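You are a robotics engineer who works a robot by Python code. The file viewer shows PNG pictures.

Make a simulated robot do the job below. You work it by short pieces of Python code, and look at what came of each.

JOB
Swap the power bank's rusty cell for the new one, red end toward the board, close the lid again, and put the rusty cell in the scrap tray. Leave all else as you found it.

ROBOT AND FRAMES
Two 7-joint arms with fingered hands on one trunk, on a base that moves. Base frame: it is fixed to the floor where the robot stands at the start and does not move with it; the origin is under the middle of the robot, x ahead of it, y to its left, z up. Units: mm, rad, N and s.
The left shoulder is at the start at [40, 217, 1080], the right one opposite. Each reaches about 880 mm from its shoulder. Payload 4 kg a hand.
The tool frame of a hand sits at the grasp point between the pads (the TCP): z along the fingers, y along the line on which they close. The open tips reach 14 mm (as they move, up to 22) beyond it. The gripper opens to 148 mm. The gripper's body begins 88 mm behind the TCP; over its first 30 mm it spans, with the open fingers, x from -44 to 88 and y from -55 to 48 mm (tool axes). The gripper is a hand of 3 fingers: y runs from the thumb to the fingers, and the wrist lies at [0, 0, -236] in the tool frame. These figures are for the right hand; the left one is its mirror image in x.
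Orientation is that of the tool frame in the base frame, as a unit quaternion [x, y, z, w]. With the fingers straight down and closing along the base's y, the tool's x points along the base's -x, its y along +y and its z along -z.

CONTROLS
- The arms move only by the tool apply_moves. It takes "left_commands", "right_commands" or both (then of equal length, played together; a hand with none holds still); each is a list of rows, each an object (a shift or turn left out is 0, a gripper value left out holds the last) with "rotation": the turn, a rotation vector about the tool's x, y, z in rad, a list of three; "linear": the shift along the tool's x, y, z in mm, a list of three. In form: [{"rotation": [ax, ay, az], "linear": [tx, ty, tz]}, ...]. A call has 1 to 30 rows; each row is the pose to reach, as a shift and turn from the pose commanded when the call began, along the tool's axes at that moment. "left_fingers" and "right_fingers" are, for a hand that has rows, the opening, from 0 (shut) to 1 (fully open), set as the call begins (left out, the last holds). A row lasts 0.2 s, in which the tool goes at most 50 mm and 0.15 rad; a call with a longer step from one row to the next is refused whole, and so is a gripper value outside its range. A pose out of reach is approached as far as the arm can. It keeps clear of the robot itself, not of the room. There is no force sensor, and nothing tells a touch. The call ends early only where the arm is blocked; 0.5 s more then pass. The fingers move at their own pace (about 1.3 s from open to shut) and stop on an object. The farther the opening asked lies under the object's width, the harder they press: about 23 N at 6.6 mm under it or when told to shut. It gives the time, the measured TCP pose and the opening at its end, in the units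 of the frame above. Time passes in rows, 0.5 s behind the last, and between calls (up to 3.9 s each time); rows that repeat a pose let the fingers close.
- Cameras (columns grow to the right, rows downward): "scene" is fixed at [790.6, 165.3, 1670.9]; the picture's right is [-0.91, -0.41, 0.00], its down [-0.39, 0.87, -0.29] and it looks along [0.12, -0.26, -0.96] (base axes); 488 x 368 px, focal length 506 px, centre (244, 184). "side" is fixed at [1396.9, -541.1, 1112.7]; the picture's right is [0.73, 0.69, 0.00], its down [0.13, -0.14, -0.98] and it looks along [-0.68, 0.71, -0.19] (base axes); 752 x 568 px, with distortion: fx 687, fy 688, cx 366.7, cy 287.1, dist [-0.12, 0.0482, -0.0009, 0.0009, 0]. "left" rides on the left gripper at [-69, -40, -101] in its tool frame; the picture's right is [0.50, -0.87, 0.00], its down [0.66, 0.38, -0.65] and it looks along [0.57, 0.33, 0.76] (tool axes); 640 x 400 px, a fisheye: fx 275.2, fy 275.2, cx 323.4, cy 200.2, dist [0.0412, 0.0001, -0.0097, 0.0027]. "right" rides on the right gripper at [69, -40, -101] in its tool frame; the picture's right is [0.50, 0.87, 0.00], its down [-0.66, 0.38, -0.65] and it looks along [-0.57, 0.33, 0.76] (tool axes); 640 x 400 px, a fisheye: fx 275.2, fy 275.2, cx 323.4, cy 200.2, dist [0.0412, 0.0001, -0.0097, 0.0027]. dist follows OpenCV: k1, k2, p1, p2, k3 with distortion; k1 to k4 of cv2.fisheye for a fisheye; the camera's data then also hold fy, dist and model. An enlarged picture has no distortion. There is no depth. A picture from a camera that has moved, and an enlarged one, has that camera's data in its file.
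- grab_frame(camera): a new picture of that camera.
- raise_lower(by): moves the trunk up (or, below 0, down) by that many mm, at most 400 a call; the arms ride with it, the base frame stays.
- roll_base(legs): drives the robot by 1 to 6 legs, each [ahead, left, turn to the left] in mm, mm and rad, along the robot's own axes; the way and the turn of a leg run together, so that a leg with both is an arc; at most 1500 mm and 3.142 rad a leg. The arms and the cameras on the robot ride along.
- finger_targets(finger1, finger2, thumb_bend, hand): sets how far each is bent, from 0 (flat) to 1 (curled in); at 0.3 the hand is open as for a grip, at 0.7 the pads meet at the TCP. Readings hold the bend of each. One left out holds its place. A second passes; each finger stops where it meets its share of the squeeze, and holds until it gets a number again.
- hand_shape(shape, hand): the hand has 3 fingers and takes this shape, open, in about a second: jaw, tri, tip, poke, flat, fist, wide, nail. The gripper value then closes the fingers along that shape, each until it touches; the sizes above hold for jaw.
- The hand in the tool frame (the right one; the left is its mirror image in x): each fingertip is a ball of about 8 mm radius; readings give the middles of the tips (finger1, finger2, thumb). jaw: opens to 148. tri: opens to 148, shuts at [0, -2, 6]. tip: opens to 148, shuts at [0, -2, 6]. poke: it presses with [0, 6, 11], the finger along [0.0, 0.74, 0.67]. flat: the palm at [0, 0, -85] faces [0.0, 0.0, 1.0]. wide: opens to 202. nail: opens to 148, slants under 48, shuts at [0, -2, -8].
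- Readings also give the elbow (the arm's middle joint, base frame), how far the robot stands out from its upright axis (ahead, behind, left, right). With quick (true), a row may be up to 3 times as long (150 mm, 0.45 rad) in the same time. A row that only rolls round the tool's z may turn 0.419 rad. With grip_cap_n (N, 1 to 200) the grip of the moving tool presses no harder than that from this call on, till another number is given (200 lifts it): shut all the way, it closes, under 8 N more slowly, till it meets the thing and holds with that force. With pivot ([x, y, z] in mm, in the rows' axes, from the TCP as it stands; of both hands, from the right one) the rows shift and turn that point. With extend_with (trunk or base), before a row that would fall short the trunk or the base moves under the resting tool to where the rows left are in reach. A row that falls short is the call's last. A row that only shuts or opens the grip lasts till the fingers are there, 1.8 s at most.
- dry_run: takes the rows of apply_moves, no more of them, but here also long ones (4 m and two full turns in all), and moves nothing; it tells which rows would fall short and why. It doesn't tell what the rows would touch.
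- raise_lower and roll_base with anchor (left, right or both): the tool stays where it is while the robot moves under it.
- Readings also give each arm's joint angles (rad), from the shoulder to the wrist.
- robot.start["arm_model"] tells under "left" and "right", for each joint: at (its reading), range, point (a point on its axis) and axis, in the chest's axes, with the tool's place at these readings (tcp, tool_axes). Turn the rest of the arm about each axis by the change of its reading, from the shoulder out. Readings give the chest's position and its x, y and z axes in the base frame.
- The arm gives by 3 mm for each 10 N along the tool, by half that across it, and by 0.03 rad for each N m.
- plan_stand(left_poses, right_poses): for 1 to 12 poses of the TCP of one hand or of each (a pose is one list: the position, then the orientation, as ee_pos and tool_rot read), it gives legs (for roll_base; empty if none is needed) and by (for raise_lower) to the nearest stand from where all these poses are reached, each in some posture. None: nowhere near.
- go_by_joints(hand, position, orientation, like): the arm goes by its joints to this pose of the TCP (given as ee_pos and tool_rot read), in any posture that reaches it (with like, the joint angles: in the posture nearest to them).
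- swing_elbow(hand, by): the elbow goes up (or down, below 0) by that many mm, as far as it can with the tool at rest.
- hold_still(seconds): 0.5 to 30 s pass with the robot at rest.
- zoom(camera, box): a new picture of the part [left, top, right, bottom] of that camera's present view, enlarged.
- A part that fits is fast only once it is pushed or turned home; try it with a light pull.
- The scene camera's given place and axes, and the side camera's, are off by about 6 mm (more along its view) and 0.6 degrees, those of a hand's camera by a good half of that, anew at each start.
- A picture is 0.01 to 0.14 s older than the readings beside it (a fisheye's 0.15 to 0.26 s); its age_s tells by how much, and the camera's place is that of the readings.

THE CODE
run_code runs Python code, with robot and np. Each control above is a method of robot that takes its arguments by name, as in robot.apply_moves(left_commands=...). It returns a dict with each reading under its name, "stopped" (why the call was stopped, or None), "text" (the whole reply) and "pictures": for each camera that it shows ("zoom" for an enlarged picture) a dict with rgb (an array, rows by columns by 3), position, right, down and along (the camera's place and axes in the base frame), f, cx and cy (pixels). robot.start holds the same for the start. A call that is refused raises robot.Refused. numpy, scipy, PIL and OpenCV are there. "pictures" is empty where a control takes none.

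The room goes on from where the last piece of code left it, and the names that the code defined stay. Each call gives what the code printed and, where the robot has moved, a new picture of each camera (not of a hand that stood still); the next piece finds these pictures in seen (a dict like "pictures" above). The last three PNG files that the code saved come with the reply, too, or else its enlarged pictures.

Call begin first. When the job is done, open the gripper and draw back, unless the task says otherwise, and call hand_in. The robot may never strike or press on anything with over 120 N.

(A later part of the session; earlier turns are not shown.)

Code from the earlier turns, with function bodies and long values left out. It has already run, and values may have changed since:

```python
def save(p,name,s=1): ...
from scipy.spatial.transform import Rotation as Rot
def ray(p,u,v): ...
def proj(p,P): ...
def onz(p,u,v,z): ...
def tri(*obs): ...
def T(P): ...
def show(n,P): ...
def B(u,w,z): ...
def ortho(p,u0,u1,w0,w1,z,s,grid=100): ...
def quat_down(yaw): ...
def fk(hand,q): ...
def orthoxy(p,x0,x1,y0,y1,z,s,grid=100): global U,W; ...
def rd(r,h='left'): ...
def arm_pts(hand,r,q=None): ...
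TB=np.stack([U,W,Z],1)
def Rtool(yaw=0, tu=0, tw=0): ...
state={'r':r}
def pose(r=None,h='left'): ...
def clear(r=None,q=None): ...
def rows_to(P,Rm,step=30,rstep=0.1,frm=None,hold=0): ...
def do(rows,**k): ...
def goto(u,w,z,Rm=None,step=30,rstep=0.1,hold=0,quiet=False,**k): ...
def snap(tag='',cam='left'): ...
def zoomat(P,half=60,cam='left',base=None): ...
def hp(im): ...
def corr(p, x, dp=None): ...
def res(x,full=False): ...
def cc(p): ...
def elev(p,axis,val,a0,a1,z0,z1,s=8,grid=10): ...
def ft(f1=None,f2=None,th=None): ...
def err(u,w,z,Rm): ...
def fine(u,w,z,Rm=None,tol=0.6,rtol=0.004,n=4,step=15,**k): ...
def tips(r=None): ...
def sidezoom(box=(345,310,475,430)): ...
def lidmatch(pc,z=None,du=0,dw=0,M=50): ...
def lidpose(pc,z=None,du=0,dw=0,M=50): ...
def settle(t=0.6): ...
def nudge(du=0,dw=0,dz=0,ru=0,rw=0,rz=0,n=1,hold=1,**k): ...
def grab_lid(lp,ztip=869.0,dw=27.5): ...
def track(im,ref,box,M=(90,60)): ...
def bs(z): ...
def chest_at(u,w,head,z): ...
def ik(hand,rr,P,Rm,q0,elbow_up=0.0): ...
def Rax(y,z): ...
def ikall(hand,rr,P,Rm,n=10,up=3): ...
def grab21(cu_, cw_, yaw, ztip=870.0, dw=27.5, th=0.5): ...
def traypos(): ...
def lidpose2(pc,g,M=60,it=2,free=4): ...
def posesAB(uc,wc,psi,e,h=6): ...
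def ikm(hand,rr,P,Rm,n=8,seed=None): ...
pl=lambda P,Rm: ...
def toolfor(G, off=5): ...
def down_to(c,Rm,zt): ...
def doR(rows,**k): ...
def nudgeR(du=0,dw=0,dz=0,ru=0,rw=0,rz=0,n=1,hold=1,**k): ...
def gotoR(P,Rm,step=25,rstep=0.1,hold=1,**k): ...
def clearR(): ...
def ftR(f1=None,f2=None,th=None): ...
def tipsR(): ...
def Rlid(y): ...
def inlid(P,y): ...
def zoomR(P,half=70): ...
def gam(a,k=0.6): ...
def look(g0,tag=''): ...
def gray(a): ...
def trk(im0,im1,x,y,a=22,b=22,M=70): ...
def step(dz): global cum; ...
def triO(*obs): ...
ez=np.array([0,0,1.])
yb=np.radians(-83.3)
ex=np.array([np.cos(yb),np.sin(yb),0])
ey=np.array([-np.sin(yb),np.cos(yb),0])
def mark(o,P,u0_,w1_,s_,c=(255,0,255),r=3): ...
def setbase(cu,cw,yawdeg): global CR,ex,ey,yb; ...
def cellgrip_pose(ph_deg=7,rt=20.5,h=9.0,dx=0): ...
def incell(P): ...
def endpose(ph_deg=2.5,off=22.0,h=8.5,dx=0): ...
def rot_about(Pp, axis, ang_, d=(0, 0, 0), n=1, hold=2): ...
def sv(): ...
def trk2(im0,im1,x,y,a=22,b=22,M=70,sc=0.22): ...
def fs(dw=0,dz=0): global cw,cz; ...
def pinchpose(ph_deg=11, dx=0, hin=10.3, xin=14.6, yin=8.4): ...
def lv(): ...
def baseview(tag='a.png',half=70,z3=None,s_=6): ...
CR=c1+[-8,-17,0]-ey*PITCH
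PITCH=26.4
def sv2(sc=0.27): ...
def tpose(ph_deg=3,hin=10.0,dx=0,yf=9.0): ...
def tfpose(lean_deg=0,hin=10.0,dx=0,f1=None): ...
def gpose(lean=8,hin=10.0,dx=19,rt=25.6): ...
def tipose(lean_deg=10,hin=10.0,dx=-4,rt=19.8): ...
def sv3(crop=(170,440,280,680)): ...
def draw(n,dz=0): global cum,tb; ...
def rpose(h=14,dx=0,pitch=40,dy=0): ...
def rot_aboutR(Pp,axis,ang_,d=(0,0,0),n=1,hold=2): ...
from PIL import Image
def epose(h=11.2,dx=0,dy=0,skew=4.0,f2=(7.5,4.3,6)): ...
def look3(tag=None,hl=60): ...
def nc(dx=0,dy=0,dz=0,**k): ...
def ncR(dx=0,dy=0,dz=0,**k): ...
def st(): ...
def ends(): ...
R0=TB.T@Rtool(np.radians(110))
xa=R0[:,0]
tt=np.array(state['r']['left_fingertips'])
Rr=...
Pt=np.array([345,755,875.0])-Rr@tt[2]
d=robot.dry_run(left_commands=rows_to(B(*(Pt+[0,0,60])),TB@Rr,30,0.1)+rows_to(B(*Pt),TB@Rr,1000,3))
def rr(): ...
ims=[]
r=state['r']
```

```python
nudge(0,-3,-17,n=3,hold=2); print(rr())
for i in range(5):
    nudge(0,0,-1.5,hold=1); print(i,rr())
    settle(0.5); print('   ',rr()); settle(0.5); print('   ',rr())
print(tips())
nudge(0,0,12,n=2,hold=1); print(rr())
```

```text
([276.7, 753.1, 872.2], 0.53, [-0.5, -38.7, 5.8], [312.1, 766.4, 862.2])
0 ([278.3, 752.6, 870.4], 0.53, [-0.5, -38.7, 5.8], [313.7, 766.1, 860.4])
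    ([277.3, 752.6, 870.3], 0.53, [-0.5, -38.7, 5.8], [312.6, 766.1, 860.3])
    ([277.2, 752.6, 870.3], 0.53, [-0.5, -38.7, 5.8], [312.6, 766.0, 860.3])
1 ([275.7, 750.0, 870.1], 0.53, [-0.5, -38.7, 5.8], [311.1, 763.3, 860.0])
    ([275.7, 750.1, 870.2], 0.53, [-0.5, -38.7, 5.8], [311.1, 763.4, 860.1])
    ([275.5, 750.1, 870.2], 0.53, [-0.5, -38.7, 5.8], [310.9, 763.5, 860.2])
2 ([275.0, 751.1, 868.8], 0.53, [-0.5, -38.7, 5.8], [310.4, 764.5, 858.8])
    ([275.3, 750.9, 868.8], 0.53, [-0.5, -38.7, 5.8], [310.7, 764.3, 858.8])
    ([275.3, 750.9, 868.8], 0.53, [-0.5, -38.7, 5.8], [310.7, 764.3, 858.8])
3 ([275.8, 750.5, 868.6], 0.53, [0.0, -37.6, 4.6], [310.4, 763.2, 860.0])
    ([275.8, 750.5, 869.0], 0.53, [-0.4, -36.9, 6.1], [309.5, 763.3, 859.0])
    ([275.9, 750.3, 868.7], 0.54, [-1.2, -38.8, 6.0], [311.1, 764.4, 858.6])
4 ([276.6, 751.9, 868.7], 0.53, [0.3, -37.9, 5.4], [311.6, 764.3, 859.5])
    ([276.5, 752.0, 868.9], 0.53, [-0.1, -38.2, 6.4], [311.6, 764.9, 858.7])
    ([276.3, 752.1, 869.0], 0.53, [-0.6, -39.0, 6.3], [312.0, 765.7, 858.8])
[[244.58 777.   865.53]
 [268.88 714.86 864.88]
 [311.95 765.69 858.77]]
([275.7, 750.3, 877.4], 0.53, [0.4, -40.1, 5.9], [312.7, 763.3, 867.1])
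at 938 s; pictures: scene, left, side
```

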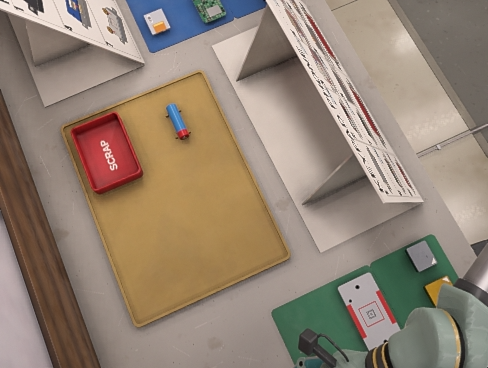

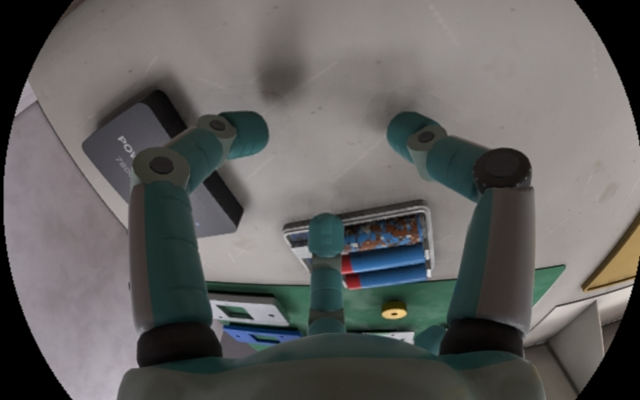

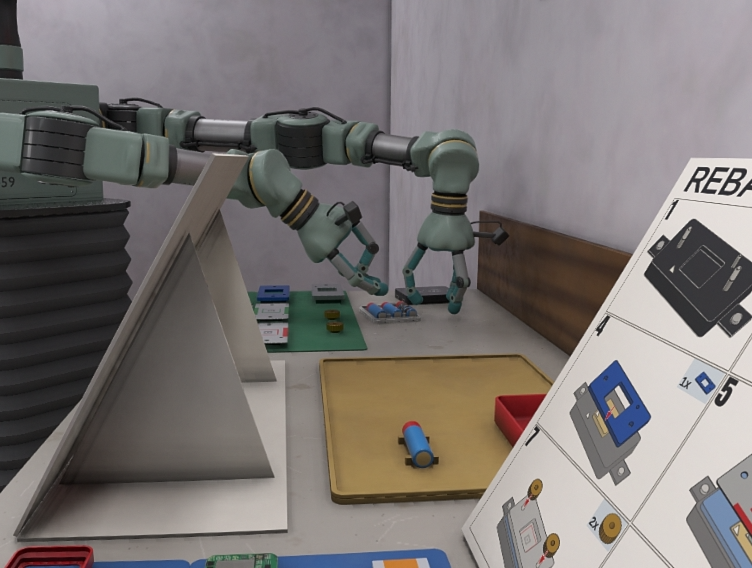

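```python
ft(0.6,0.6,0.53); settle(0.5); print(rr())
nudge(0,0,-7.5,n=2,hold=2); print(rr())
for i in range(3):
    nudge(0,0,-1.5,hold=1); print(i,rr())
    settle(0.5); print('   ',rr()); settle(0.5); print('   ',rr())
print(tips())
nudge(0,0,12,n=2,hold=1); print(rr())
```

```text
[0.6, 0.6, 0.53] [[-23.1, 13.4, 6.4], [22.5, 13.4, 6.6], [0.4, -40.1, 5.9]] 42.8 None
([275.7, 750.3, 877.3], 0.53, [0.4, -40.1, 5.9], [312.7, 763.3, 867.0])
([275.8, 749.1, 869.5], 0.53, [0.4, -40.1, 5.9], [312.8, 762.1, 859.2])
0 ([276.0, 751.4, 869.5], 0.52, [0.1, -40.0, 4.1], [313.0, 764.6, 861.1])
    ([276.5, 750.1, 870.2], 0.54, [0.3, -39.7, 7.1], [313.1, 763.0, 859.0])
    ([276.0, 749.5, 869.4], 0.51, [0.4, -40.3, 4.7], [313.3, 762.7, 860.4])
1 ([276.6, 752.7, 869.2], 0.54, [0.3, -38.3, 6.2], [311.9, 765.1, 859.2])
    ([275.7, 751.1, 868.5], 0.5, [-0.2, -42.6, 4.8], [314.9, 765.6, 859.3])
    ([279.7, 752.7, 870.5], 0.57, [0.2, -37.4, 7.9], [314.1, 765.0, 859.0])
2 ([278.1, 752.0, 869.2], 0.52, [0.6, -43.3, 5.4], [318.3, 766.0, 859.7])
    ([278.2, 752.2, 869.1], 0.52, [0.6, -43.3, 5.4], [318.5, 766.1, 859.7])
    ([278.2, 752.2, 869.1], 0.52, [0.9, -43.3, 7.1], [318.4, 765.7, 858.0])
[[257.26 769.12 863.94]
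 [272.75 726.24 863.81]
 [318.45 765.73 858.  ]]
([276.4, 749.7, 876.5], 0.52, [0.6, -43.9, 7.3], [316.9, 763.7, 864.4])
at 948 s; pictures: scene, left, side
```

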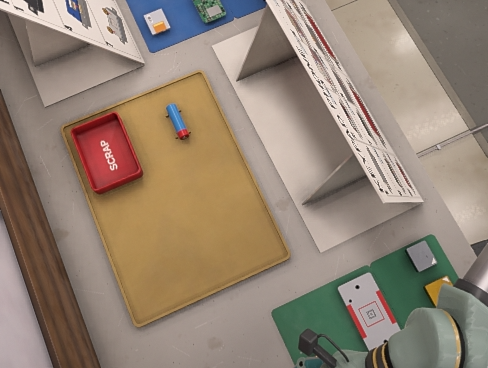

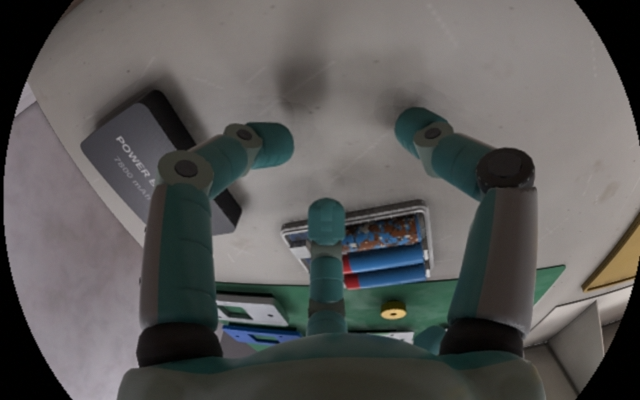

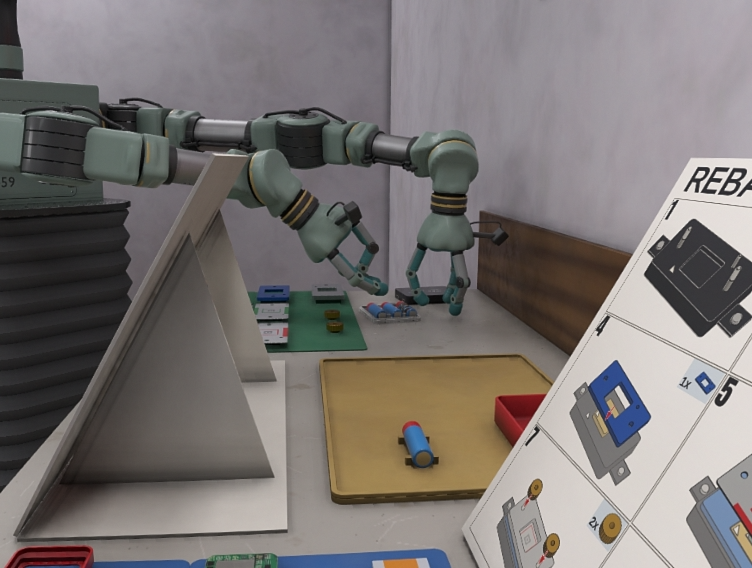

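```python
print([ (j['range']) for j in robot.start['arm_model']['left']['joints']] if 'joints' in robot.start['arm_model']['left'] else robot.start['arm_model']['left'])
goto(290,690,960,Rtool(np.radians(130)),step=25,hold=1)
ft(0.45,0.45,0.45)
print([l for l in state['r']['text'].split('\n') if 'allow' in l])
z3=baseview()
```

```text
{'at': [1.96088, 0.77283, -1.66679, 1.63886, -2.05844, 2.14344, -1.44077], 'range': [[-1.15192, 2.96706], [-0.40143, 2.56563], [-2.56563, 2.56563], [0.03491, 2.51327], [-2.86234, 2.86234], [-2.86234, 2.86234], [-3.00197, 3.00197]], 'point': [[15.1, 127.8, 1.2], [15.1, 198.0, 2.4], [86.9, 273.9, 35.2], [274.8, 429.7, 117.1], [351.8, 381.4, 140.5], [470.6, 237.6, 170.4], [473.4, 239.8, 115.5]], 'axis': [[0.0004, -0.9999, -0.0172], [-0.4015, -0.0159, 0.9157], [-0.6554, -0.6934, -0.2994], [0.3383, 0.0849, -0.9372], [-0.6291, 0.7611, -0.1581], [0.0835, 0.8382, 0.539], [-0.0508, -0.0399, 0.9979]], 'slides': [False, False, False, False, False, False, False], 'tcp': [482.6, 247.0, -64.8], 'tool_axes': [[-0.9987, -0.0017, -0.0509], [-0.0037, 0.9992, 0.0398], [0.0508, 0.0399, -0.9979]]}
t 950.1 stopped None | robot [111.1, -116.2, 0.053] uw [160.11 -14.53] trunk [-335.0, 171.0]
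left tcp uwz [290.13 689.82 958.9 ] y [-0.77, -0.638, -0.007] z [0.006, 0.004, -1.0] grip 46.9 elbow [  50.22  532.82 1195.2 ] q [1.71, 0.848, -1.714, 1.164, -2.082, 1.894, -0.377]
clear [503, 359, 350]
[0.45, 0.45, 0.45] [[-47.1, 27.4, 5.7], [47.2, 27.4, 6.3], [0.0, -54.7, 6.3]] 78.5 None
[]
at 951 s; pictures: scene, left, side, a.png
```

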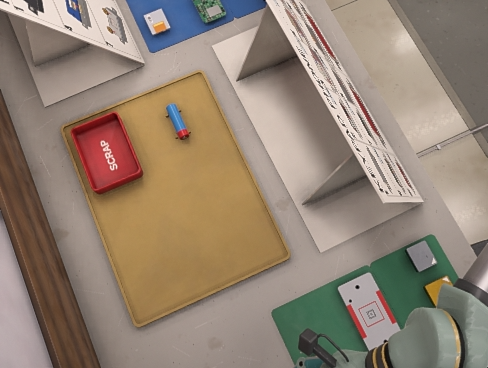

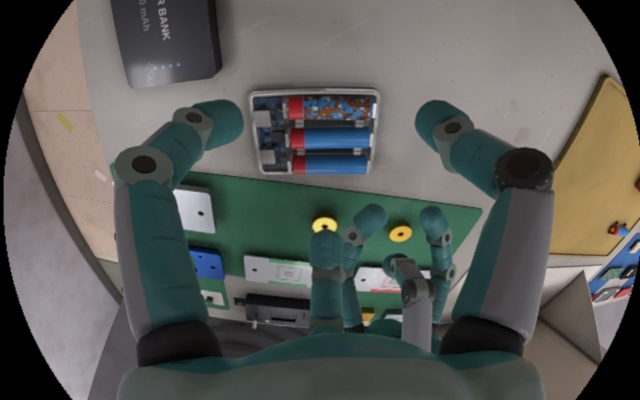

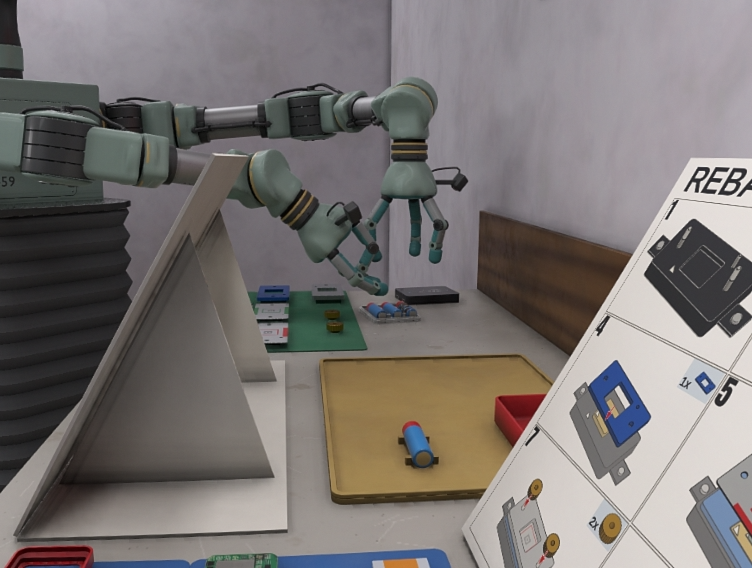

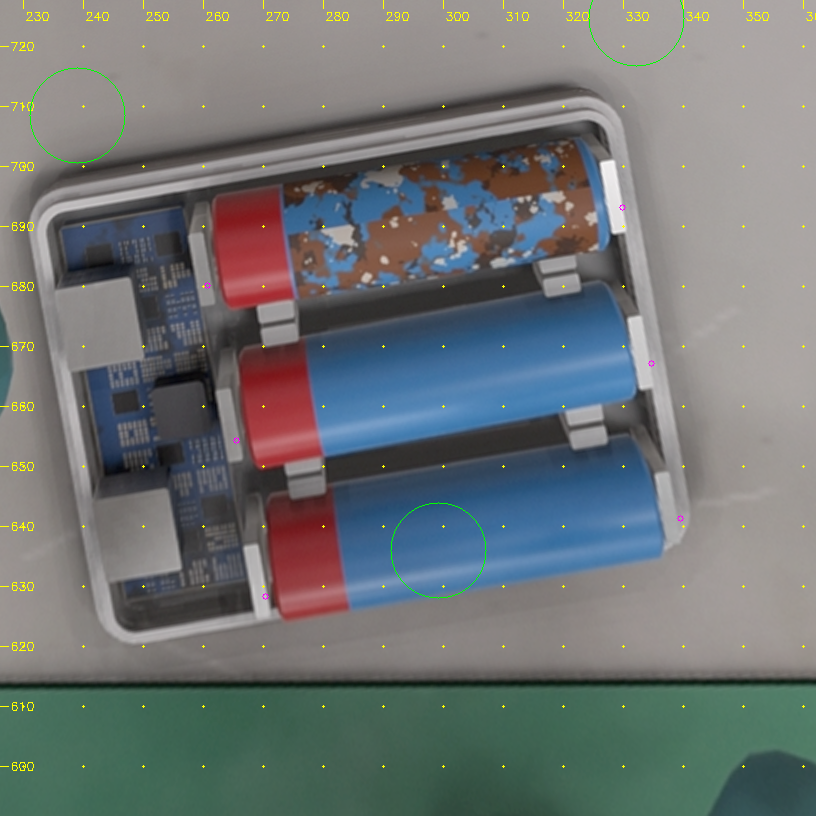

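```python
setbase(293.9,688.2,-169.6)
r=nudgeR(25,-75,45,n=4,hold=1); rd(r,'right'); print(clearR())
BC=CR+ey*PITCH+ex*9.6; print(BC)
ft(0.395,0.395,0.34)
Rm=Rtool(yb+np.radians(270)); Pc=BC+ex*8
goto(Pc[0],Pc[1],900,Rm,step=15,hold=2)
print(incell(tips()).tolist())
goto(Pc[0],Pc[1],882,Rm,step=8,hold=2); settle(); e,a=err(Pc[0],Pc[1],882,Rm); print(e,a)
print(incell(tips()).tolist())
z3=baseview(half=110)
```

```text
t 953.4 stopped None | robot [111.1, -116.3, 0.053] uw [160.17 -14.61] trunk [-335.0, 171.0]
right tcp uwz [386.83 556.15 975.9 ] y [0.067, -0.642, -0.764] z [-0.082, 0.76, -0.645] grip 36.7 elbow [ 562.75  146.69 1165.8 ] q [1.587, -0.061, -1.703, 1.478, 1.155, -0.932, -1.937]
[283, 157, 148]
[289.22 660.5  861.  ]
[0.39, 0.39, 0.35] [[-56.9, 31.4, 6.2], [55.8, 32.5, 5.9], [0.3, -75.8, 5.8]] 106.6 None
t 956.6 stopped None | robot [111.1, -116.2, 0.053] uw [160.11 -14.53] trunk [-335.0, 171.0]
left tcp uwz [280.65 658.86 900.4 ] y [-0.983, -0.181, 0.002] z [-0.002, 0.001, -1.0] grip 106.1 elbow [  27.25  531.76 1170.  ] q [1.621, 0.913, -1.737, 1.356, -2.059, 1.747, -0.689]
clear [517, 336, 335]
[[49.8, -30.4, 33.3], [50.8, 82.3, 33.5], [-56.5, 26.2, 33.7]]
t 957.8 stopped None | robot [111.1, -116.2, 0.053] uw [160.11 -14.53] trunk [-335.0, 171.0]
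left tcp uwz [281.21 659.88 883.5 ] y [-0.983, -0.181, 0.002] z [-0.002, 0.001, -1.0] grip 106.1 elbow [  26.51  531.24 1161.5 ] q [1.583, 0.909, -1.73, 1.346, -2.058, 1.709, -0.675]
clear [516, 336, 336]
[-0.43  0.84  1.4 ] [0. 0. 0.]
[[49.3, -31.4, 16.3], [50.3, 81.3, 16.5], [-56.9, 25.2, 16.7]]
at 958 s; pictures: scene, right, left, side, a.png
```

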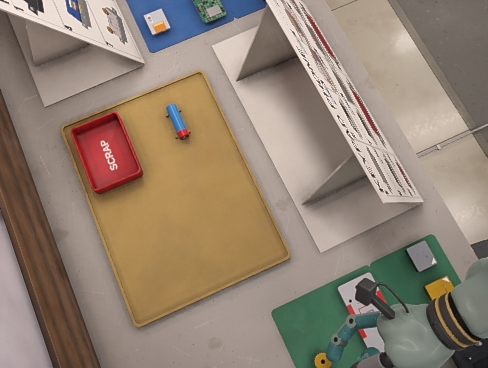

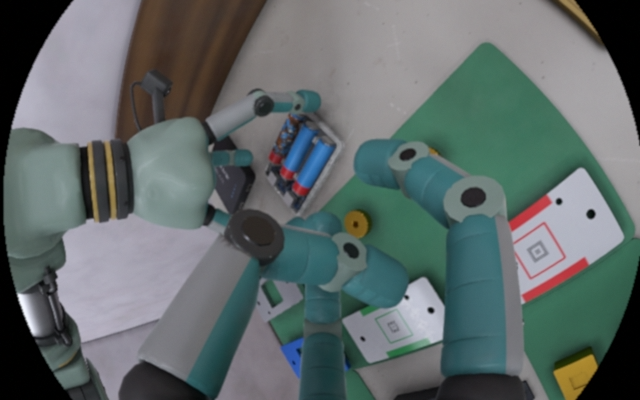

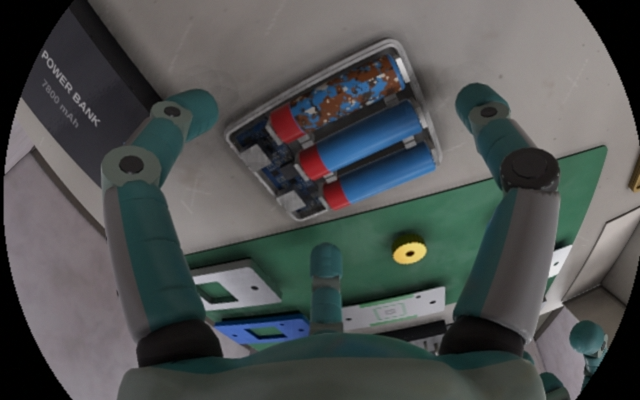

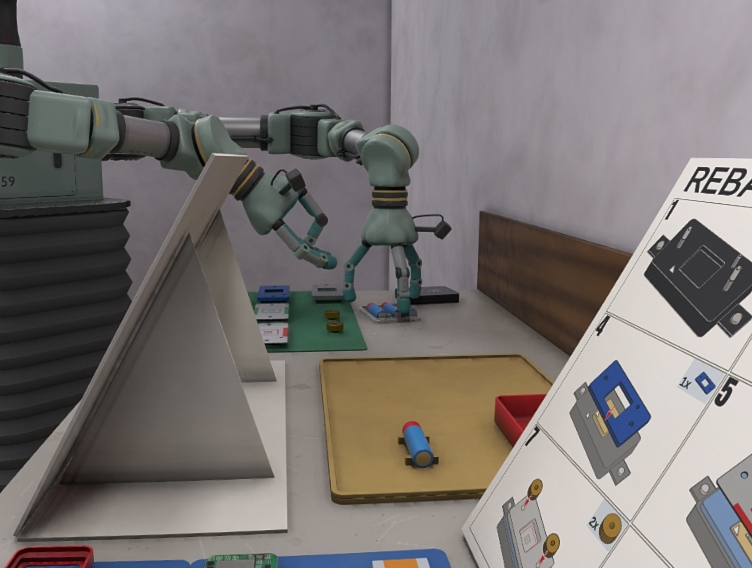

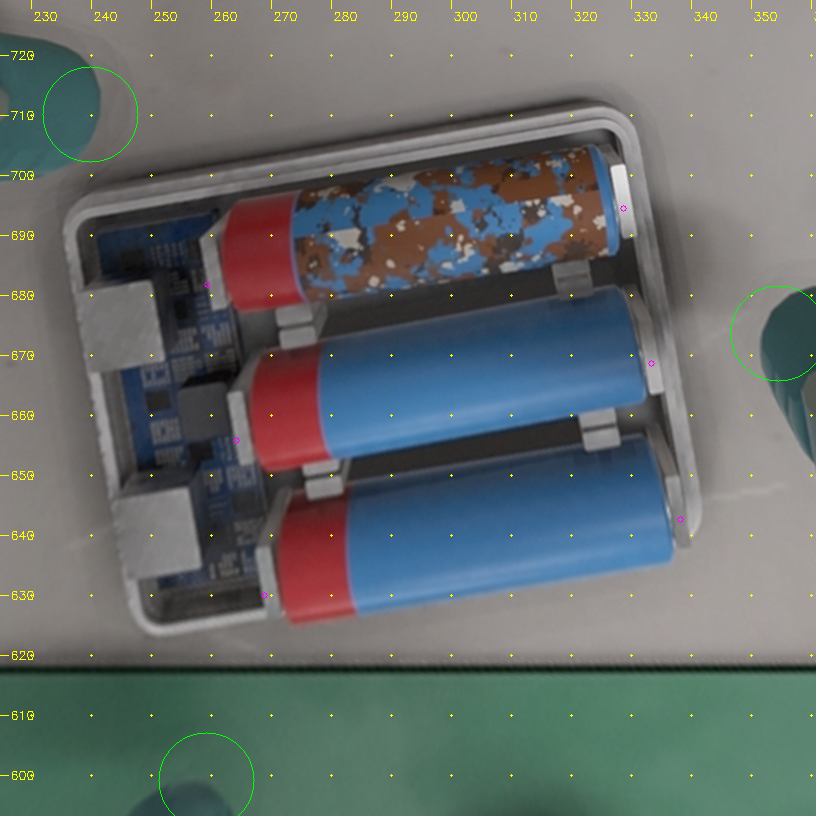

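```python
ft(0.41,0.41,0.33)
nudge(0,0,-14.5,n=3,hold=2); st()
ft(0.445,0.445,0.365); st()
ft(0.475,0.475,0.39); settle(0.5); st()
a=gam(sidezoom((340,270,450,340))['rgb'],0.8)
nudge(0,0,3,n=1,hold=2); st()
b=gam(sidezoom((340,270,450,340))['rgb'],0.8)
Image.fromarray(np.vstack([a[150:480],b[150:480]])).save('a.png')
```

```text
[0.41, 0.41, 0.35] [[-54.8, 30.1, 6.0], [54.3, 31.6, 6.0], [0.0, -77.7, 6.5]] 105.9 None
   [0.41, 0.41, 0.35] [[-54.8, 30.1, 6.0], [54.3, 31.6, 6.0], [0.0, -77.7, 6.5]] [[46.8, -28.6, 1.5], [48.2, 80.5, 1.4], [-61.0, 26.1, 0.8]] tcp [16.7, 26.2, 7.4]
[0.44, 0.44, 0.38] [[-48.8, 28.5, 6.3], [49.5, 28.0, 6.3], [0.4, -71.0, 6.5]] 96.1 None
   [0.44, 0.44, 0.38] [[-48.8, 28.5, 6.3], [49.5, 28.0, 6.3], [0.4, -71.0, 6.5]] [[45.3, -22.6, 1.1], [44.7, 75.7, 1.0], [-54.3, 26.6, 0.7]] tcp [16.7, 26.2, 7.3]
[0.47, 0.48, 0.41] [[-43.8, 25.3, 5.3], [41.8, 25.0, 6.2], [0.2, -65.1, 5.9]] 85.7 None
   [0.48, 0.47, 0.41] [[-42.0, 24.9, 4.7], [45.1, 25.3, 5.0], [0.2, -65.1, 5.9]] [[41.6, -16.3, 3.0], [42.0, 70.8, 2.6], [-48.4, 25.9, 1.6]] tcp [16.7, 25.7, 7.6]
   [0.47, 0.47, 0.41] [[-43.9, 25.1, 5.7], [42.3, 25.2, 5.7], [0.2, -65.1, 5.9]] [[44.6, -19.5, 3.8], [44.7, 66.7, 3.7], [-45.6, 24.5, 3.4]] tcp [19.5, 24.4, 9.4]
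at 964 s; pictures: scene, left, side, a.png
```

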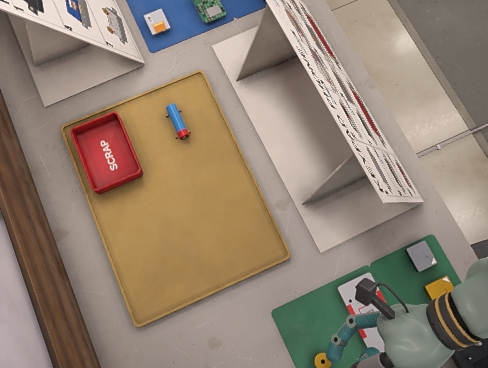

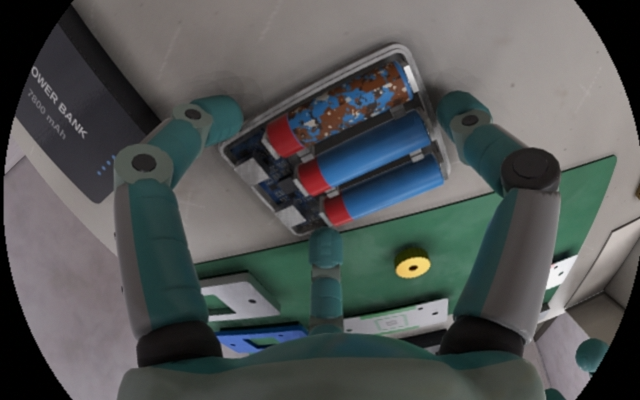

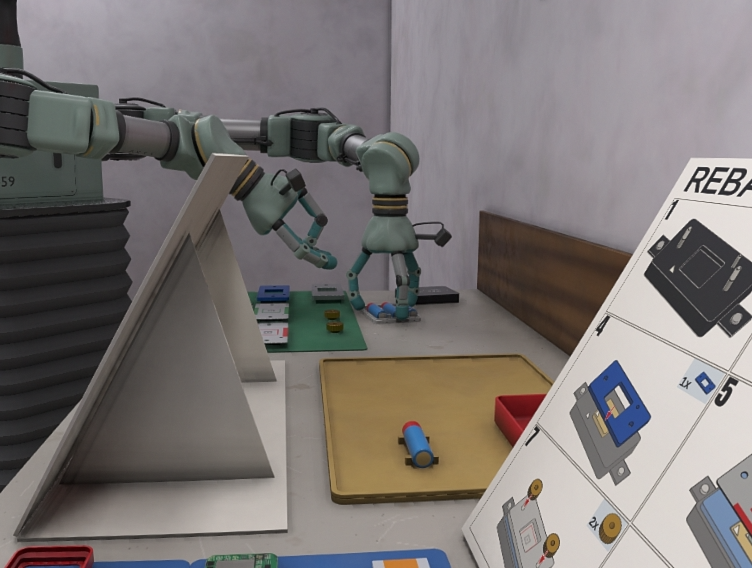

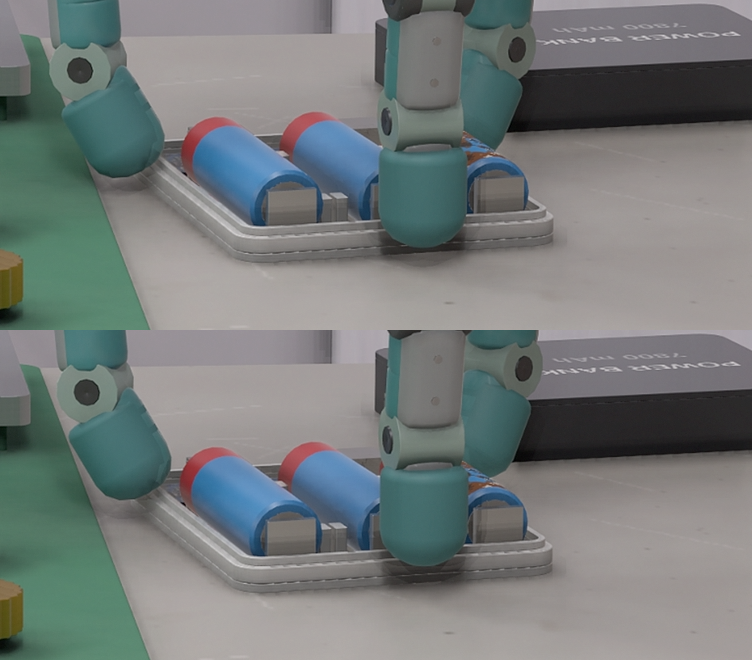

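```python
ft(0.44,0.44,0.38)
nc(-2,1,-4,n=2,hold=2); st()
ft(0.48,0.48,0.42); settle(0.5); st()
nudge(0,22,0,n=4,hold=1); st()
a=gam(sidezoom((350,270,460,340))['rgb'],0.8)
Pc=T(pose()[0])-ex*8
rot_about(Pc,(0,0,1),np.radians(45),n=8,hold=1); st()
b=gam(sidezoom((350,270,460,340))['rgb'],0.8)
Image.fromarray(np.vstack([a[150:480],b[150:480]])).save('a.png')
```

```text
[0.44, 0.44, 0.4] [[-47.8, 27.5, 5.6], [47.3, 27.1, 6.3], [-0.6, -68.3, 5.6]] 91.8 None
   [0.44, 0.44, 0.4] [[-47.8, 27.5, 5.6], [47.3, 27.1, 6.3], [-0.2, -66.9, 6.0]] [[43.3, -22.4, 0.4], [42.8, 72.7, -0.4], [-51.2, 25.1, -0.2]] tcp [15.7, 25.4, 5.9]
[0.48, 0.49, 0.44] [[-41.9, 24.1, 5.7], [41.8, 23.0, 6.1], [0.2, -60.8, 7.8]] 79.0 None
   [0.47, 0.47, 0.45] [[-42.8, 26.1, 6.4], [44.0, 26.3, 6.0], [0.4, -60.3, 5.1]] [[40.6, -16.4, 2.0], [40.7, 70.4, 2.3], [-45.9, 26.7, 3.1]] tcp [14.4, 26.4, 8.3]
   [0.47, 0.46, 0.43] [[-41.9, 26.1, 5.6], [44.6, 26.4, 5.6], [-0.5, -59.9, 6.2]] [[37.5, -36.9, 1.3], [37.7, 49.6, 1.3], [-48.5, 4.4, 0.3]] tcp [11.3, 5.0, 6.8]
   [0.47, 0.46, 0.43] [[-43.0, 23.4, 6.5], [44.5, 28.3, 6.0], [-0.5, -59.9, 6.2]] [[55.9, -3.8, 0.5], [-2.4, 61.7, 1.4], [-33.2, -32.3, 0.3]] tcp [8.9, 10.2, 7.0]
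at 972 s; pictures: scene, left, side, a.png
```

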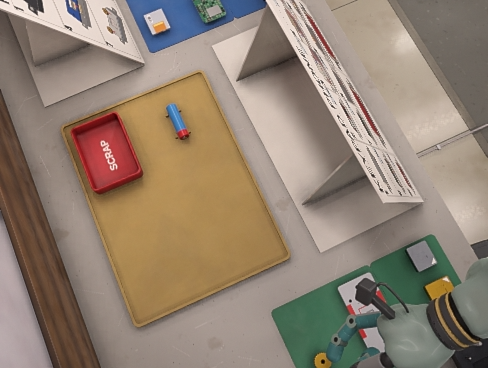

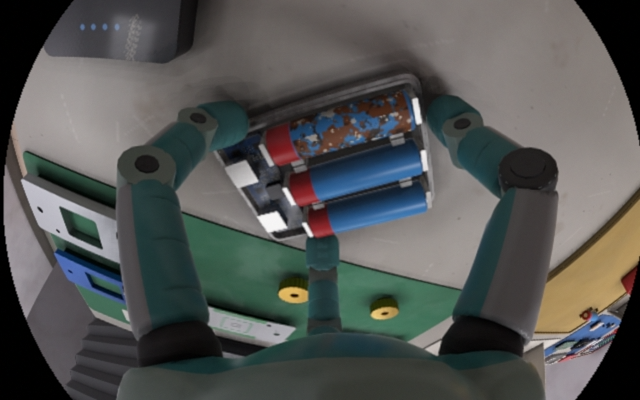

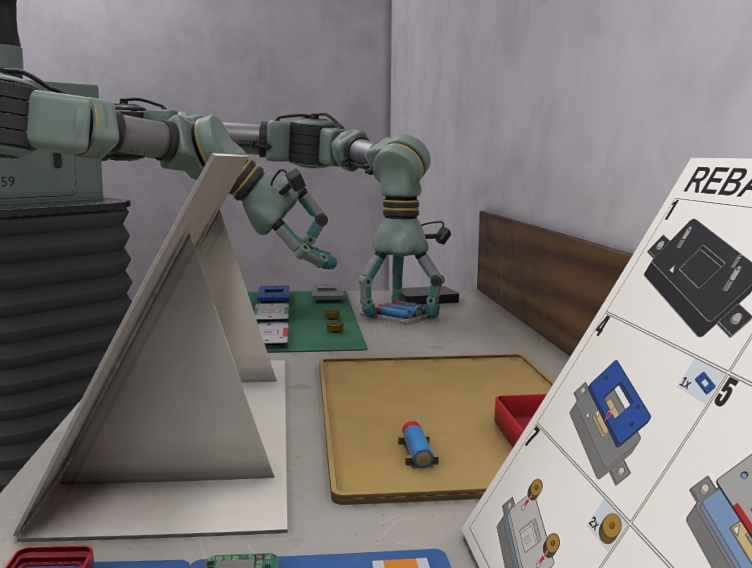

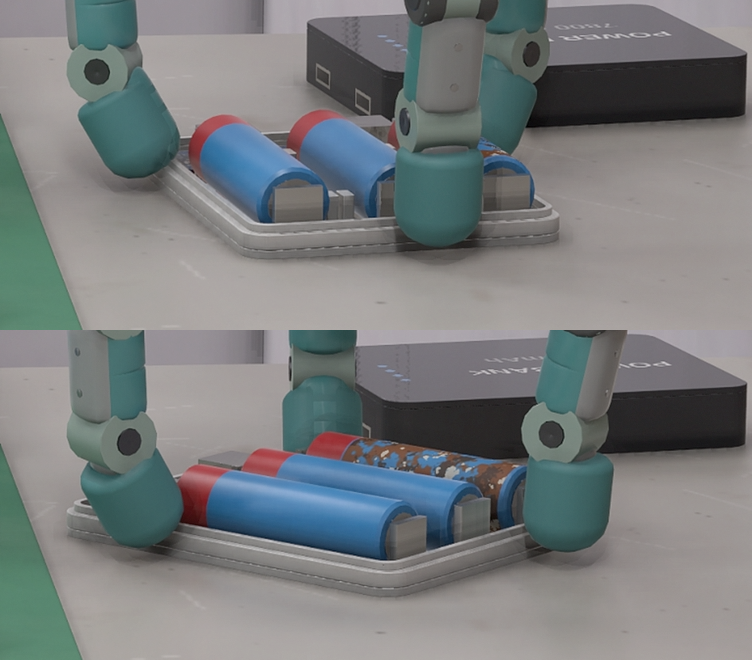

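```python
rot_about(Pc,(0,0,1),np.radians(70),n=11,hold=1); st(); rd(state['r'])
a=gam(sidezoom((350,270,460,340))['rgb'],0.8)
p1=robot.grab_frame(camera='left')['pictures']['left']['rgb']
Image.fromarray(a[150:480]).save('a.png')
```

```text
[0.47, 0.46, 0.43] [[-43.0, 23.4, 6.5], [44.5, 28.3, 6.0], [-0.5, -59.9, 6.2]] [[30.4, 52.6, -1.2], [-50.9, 19.9, 0.0], [27.3, -40.9, -1.4]] tcp [1.5, 13.1, 5.4]
t 974.7 stopped None | robot [111.1, -116.2, 0.053] uw [160.11 -14.53] trunk [-335.0, 171.0]
left tcp uwz [294.79 675.04 866.4 ] y [0.58, -0.814, 0.01] z [0.012, -0.003, -1.0] grip 79.9 elbow [  50.65  532.93 1124.2 ] q [1.422, 0.853, -1.491, 1.215, -2.211, 1.801, 1.215]
at 975 s; pictures: scene, left, side, a.png
```

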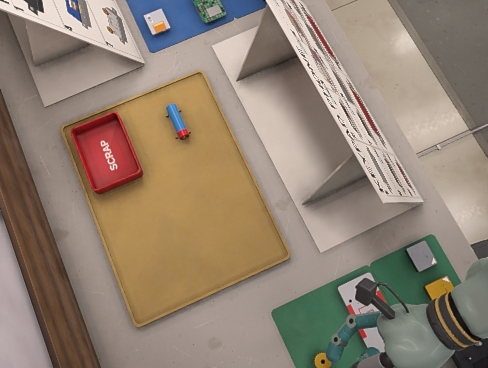

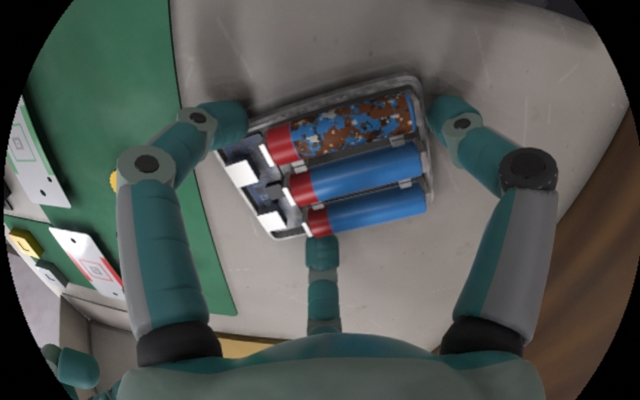

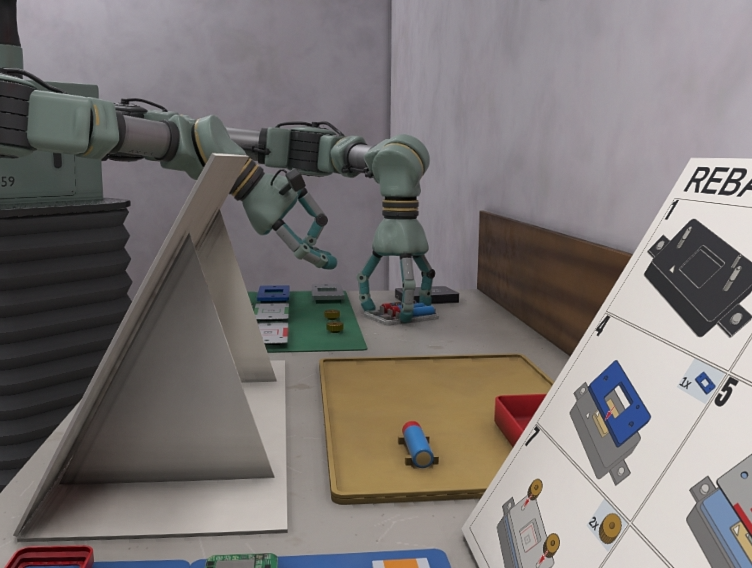

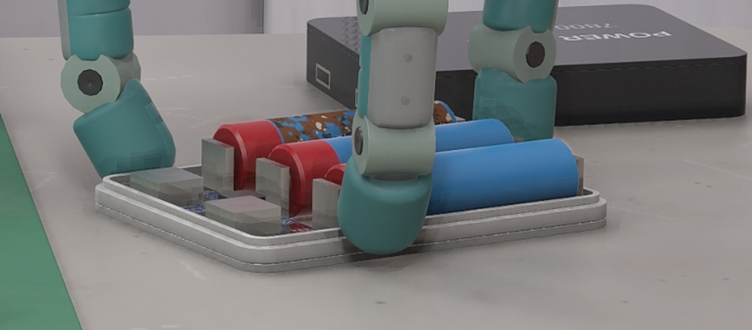

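```python
rot_about(Pc,(0,0,1),np.radians(73),d=(10,-6,0.5),n=12,hold=2); st(); rd(state['r'])
ft(0.42,0.42,0.37); settle(0.5)
nudge(0,0,60,n=4,hold=1)
print(Pc)
setbase(Pc[0]+10-4.6,Pc[1]-6-27.7,10.4)
z3=baseview(half=110)
```

```text
[0.44, 0.51, 0.44] [[-49.6, 27.0, 6.4], [37.2, 21.9, 5.1], [0.6, -62.0, 7.3]] [[-48.2, 58.0, 1.8], [-30.4, -27.1, 4.1], [47.2, 21.4, 0.6]] tcp [-14.1, 13.0, 8.5]
t 978.1 stopped None | robot [111.1, -116.2, 0.053] uw [160.11 -14.53] trunk [-335.0, 171.0]
left tcp uwz [310.16 677.96 869.5 ] y [0.946, 0.323, 0.011] z [0.006, 0.015, -1.0] grip 86.3 elbow [  64.06  528.97 1107.2 ] q [1.346, 0.799, -1.321, 1.169, -2.381, 1.913, 2.431]
[0.42, 0.42, 0.38] [[-52.5, 30.8, 6.2], [52.5, 29.4, 6.9], [0.3, -68.8, 6.3]] 96.6 None
[291.53 682.7  867.8 ]
at 981 s; pictures: scene, left, side, a.png
```

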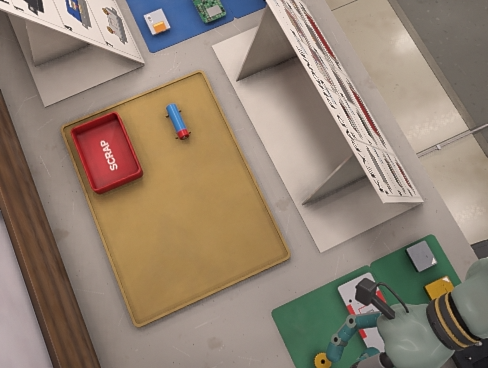

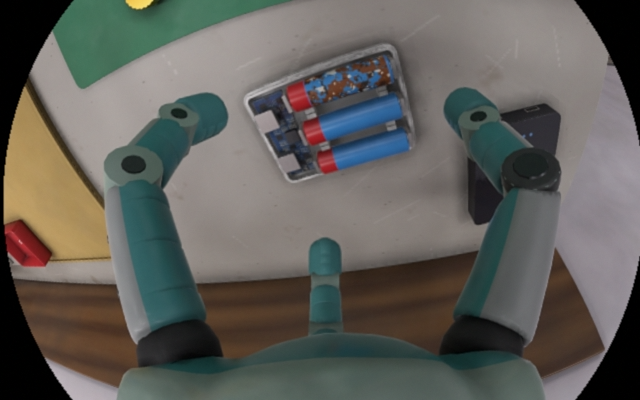

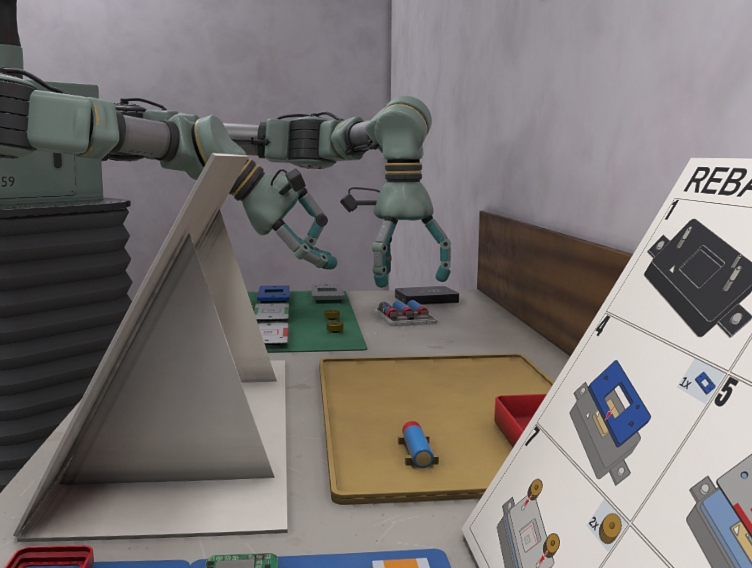

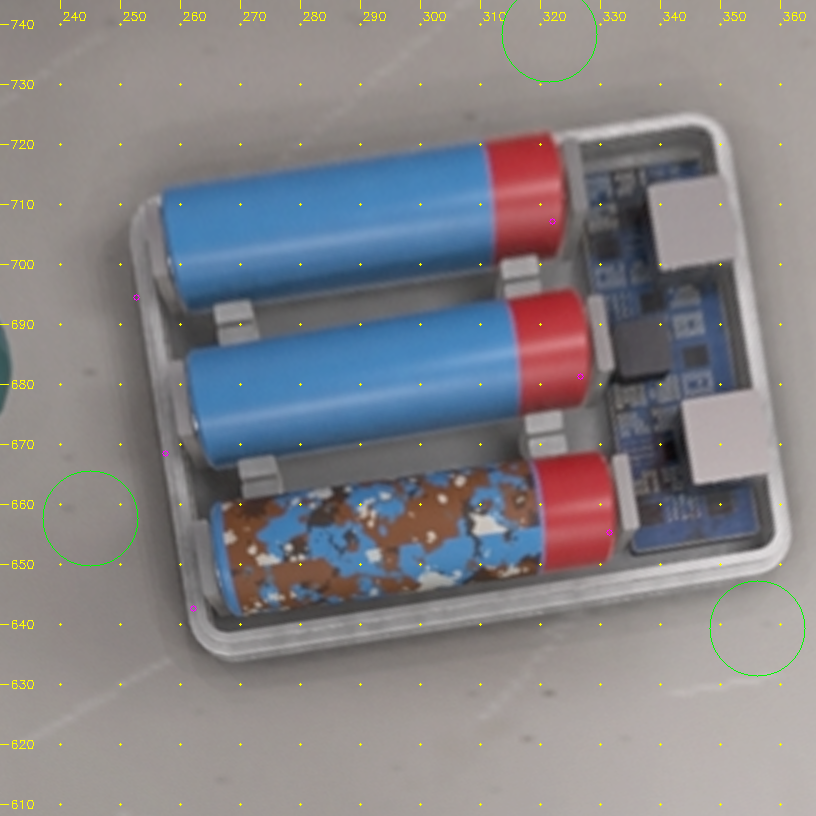

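```python
setbase(299,656.7,8.8)
def lhold(h=14,dx=0,lean=0,yf=12.5):
    R0=Rot.from_rotvec(-ex*np.radians(lean)).as_matrix()@TB.T@Rtool(yb+np.pi)
    return CR+ey*1.5*PITCH+ex*dx+ez*h-R0@np.array([0,yf,6]), TB@R0
def rend(h=12,dy=0,dx=0,pitch=40,yf=23.3):
    pit=np.radians(pitch); zR=ey*np.cos(pit)-ez*np.sin(pit); yR=-ey*np.sin(pit)-ez*np.cos(pit)
    return CR+ey*dy+ez*h+ex*dx-yf*yR-6*zR, TB@np.stack([np.cross(yR,zR),yR,zR],1)
P_,R_=lhold(h=55,lean=5); print(P_,T(R_[:,2]*100))
goto(*P_,R_,step=20,hold=3,left_fingers=0.22)
z3=baseview(half=100); st()
PR,RR=rend(); print(PR)
d=robot.dry_run(right_commands=rows_to(B(*(PR+[0,0,25])),RR,30,0.1,frm=pose(h='right'))+rows_to(B(*(PR+[0,5,-6])),RR,1000,3,frm=pose(h='right'))); print(d['text'][:700])
```

```text
[290.96 708.66 920.89] [  1.33  -8.61 -99.62]
t 985.8 stopped None | robot [111.1, -116.2, 0.053] uw [160.11 -14.53] trunk [-335.0, 171.0]
left tcp uwz [291.6 707.3 921.1] y [0.15, -0.985, 0.088] z [0.012, -0.087, -0.996] grip 32.6 elbow [  78.92  532.77 1164.9 ] q [1.581, 0.771, -1.613, 0.901, -2.094, 1.93, 0.456]
clear [474, 381, 375]
   [0.61, 0.61, 0.62] [[-21.3, 12.0, 6.0], [20.3, 12.0, 6.0], [0.2, -24.2, 5.9]] [[-20.9, 38.7, 55.2], [20.7, 38.6, 55.1], [0.7, 74.7, 52.1]] tcp [0.4, 51.1, 60.1]
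[297.41 666.96 894.71]
right hand would fall short: row 5, 6, 7 (row 5: joint 2 at its end (1 is at the shoulder); short by 8.0 mm and 0.0 rad; no clear posture reaches the last pose from here; it does with the base 71.0 mm ahead and 71.0 to the left; with extend_with the robot looks for a place from which the rows are in reach)
right fingertips at the last pose, as now bent (base frame): [[684.0, 296.0, 877.0], [647.0, 318.0, 876.0], [642.0, 270.0, 892.0]]
at 986 s; pictures: scene, left, side, a.png
```

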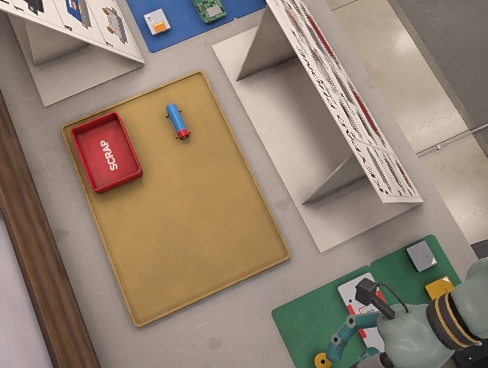

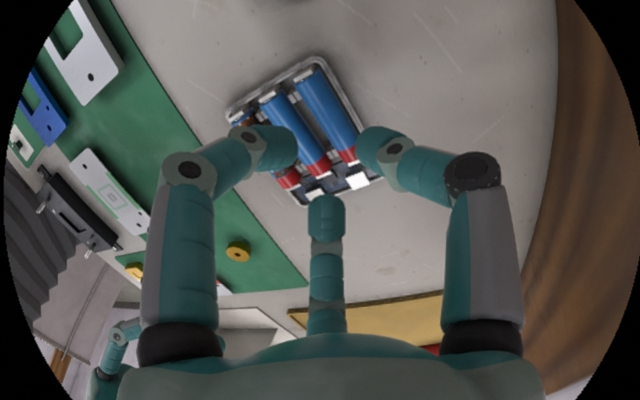

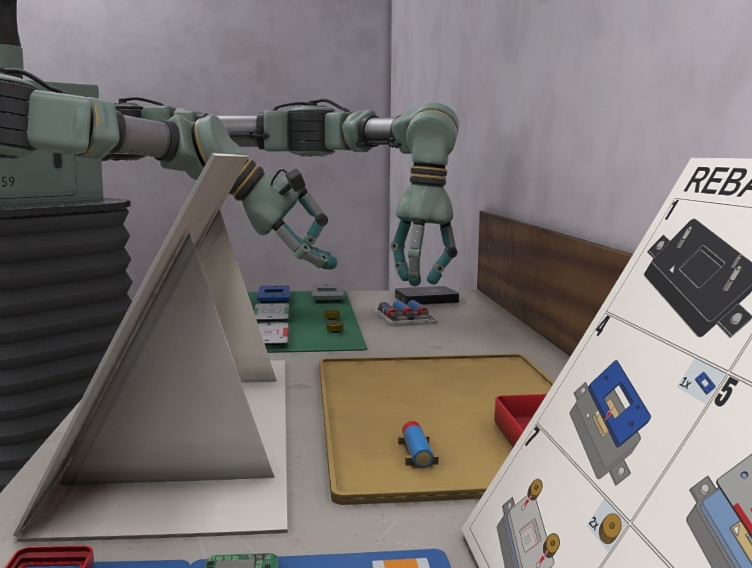

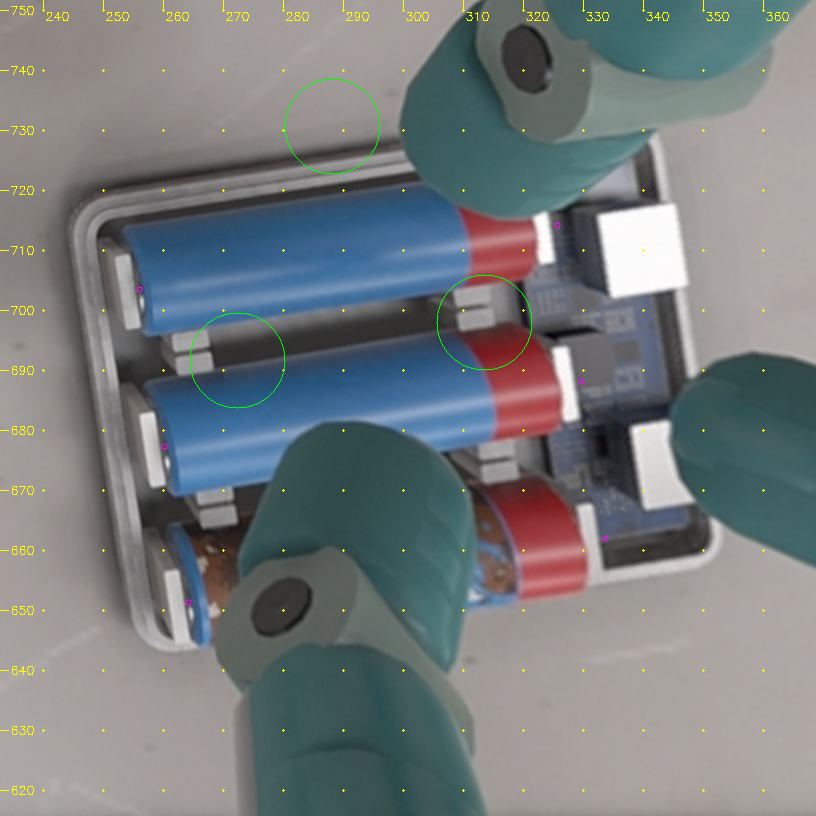

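```python
setbase(297.8,656.5,8.8)
h0_=state['r']['robot x, y, heading'][2]; dxy=(TB@np.array([40,5,0.]))[:2]; hm=h0_+0.075
leg=[float(dxy@[np.cos(hm),np.sin(hm)]),float(dxy@[-np.sin(hm),np.cos(hm)]),0.15]; print(leg)
r=robot.roll_base(legs=[leg],anchor='both'); state['r']=r; rd(r,None); print(clear(),clearR())
PR,RR=rend(); print(PR)
d=robot.dry_run(right_commands=rows_to(B(*(PR+[0,0,25])),RR,30,0.1,frm=pose(h='right'))+rows_to(B(*(PR+[0,12,-6])),RR,1000,3,frm=pose(h='right'))); print(d['text'][:700])
```

```text
[30.280318565564325, -26.610191798781543, 0.15]
t 988.1 stopped None | robot [142.8, -141.9, 0.203] uw [200.89 -13.06] trunk [-334.0, 171.0]
left tcp uwz [288.9  708.26 919.2 ] y [0.15, -0.985, 0.086] z [0.011, -0.085, -0.996] grip 32.6 elbow [  95.72  517.31 1166.  ] q [1.585, 0.611, -1.63, 0.806, -2.084, 1.932, 0.368]
right tcp uwz [385.44 557.59 974.7 ] y [0.072, -0.641, -0.764] z [-0.087, 0.759, -0.646] grip 36.6 elbow [ 609.41  191.77 1167.3 ] q [1.593, 0.049, -1.71, 1.658, 1.082, -1.1, -1.676]
[456, 380, 375] [247, 147, 149]
[296.21 666.76 894.71]
right hand would fall short: row 7 (row 7: joint 2 at its end (1 is at the shoulder); short by 14.0 mm and 0.0 rad; the last pose is in reach with the trunk moved by -100.0 mm; with extend_with the robot looks for a place from which the rows are in reach)
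right fingertips at the last pose, as now bent (base frame): [[686.0, 303.0, 876.0], [649.0, 325.0, 876.0], [644.0, 277.0, 892.0]]
at 988 s; pictures: scene, side
```

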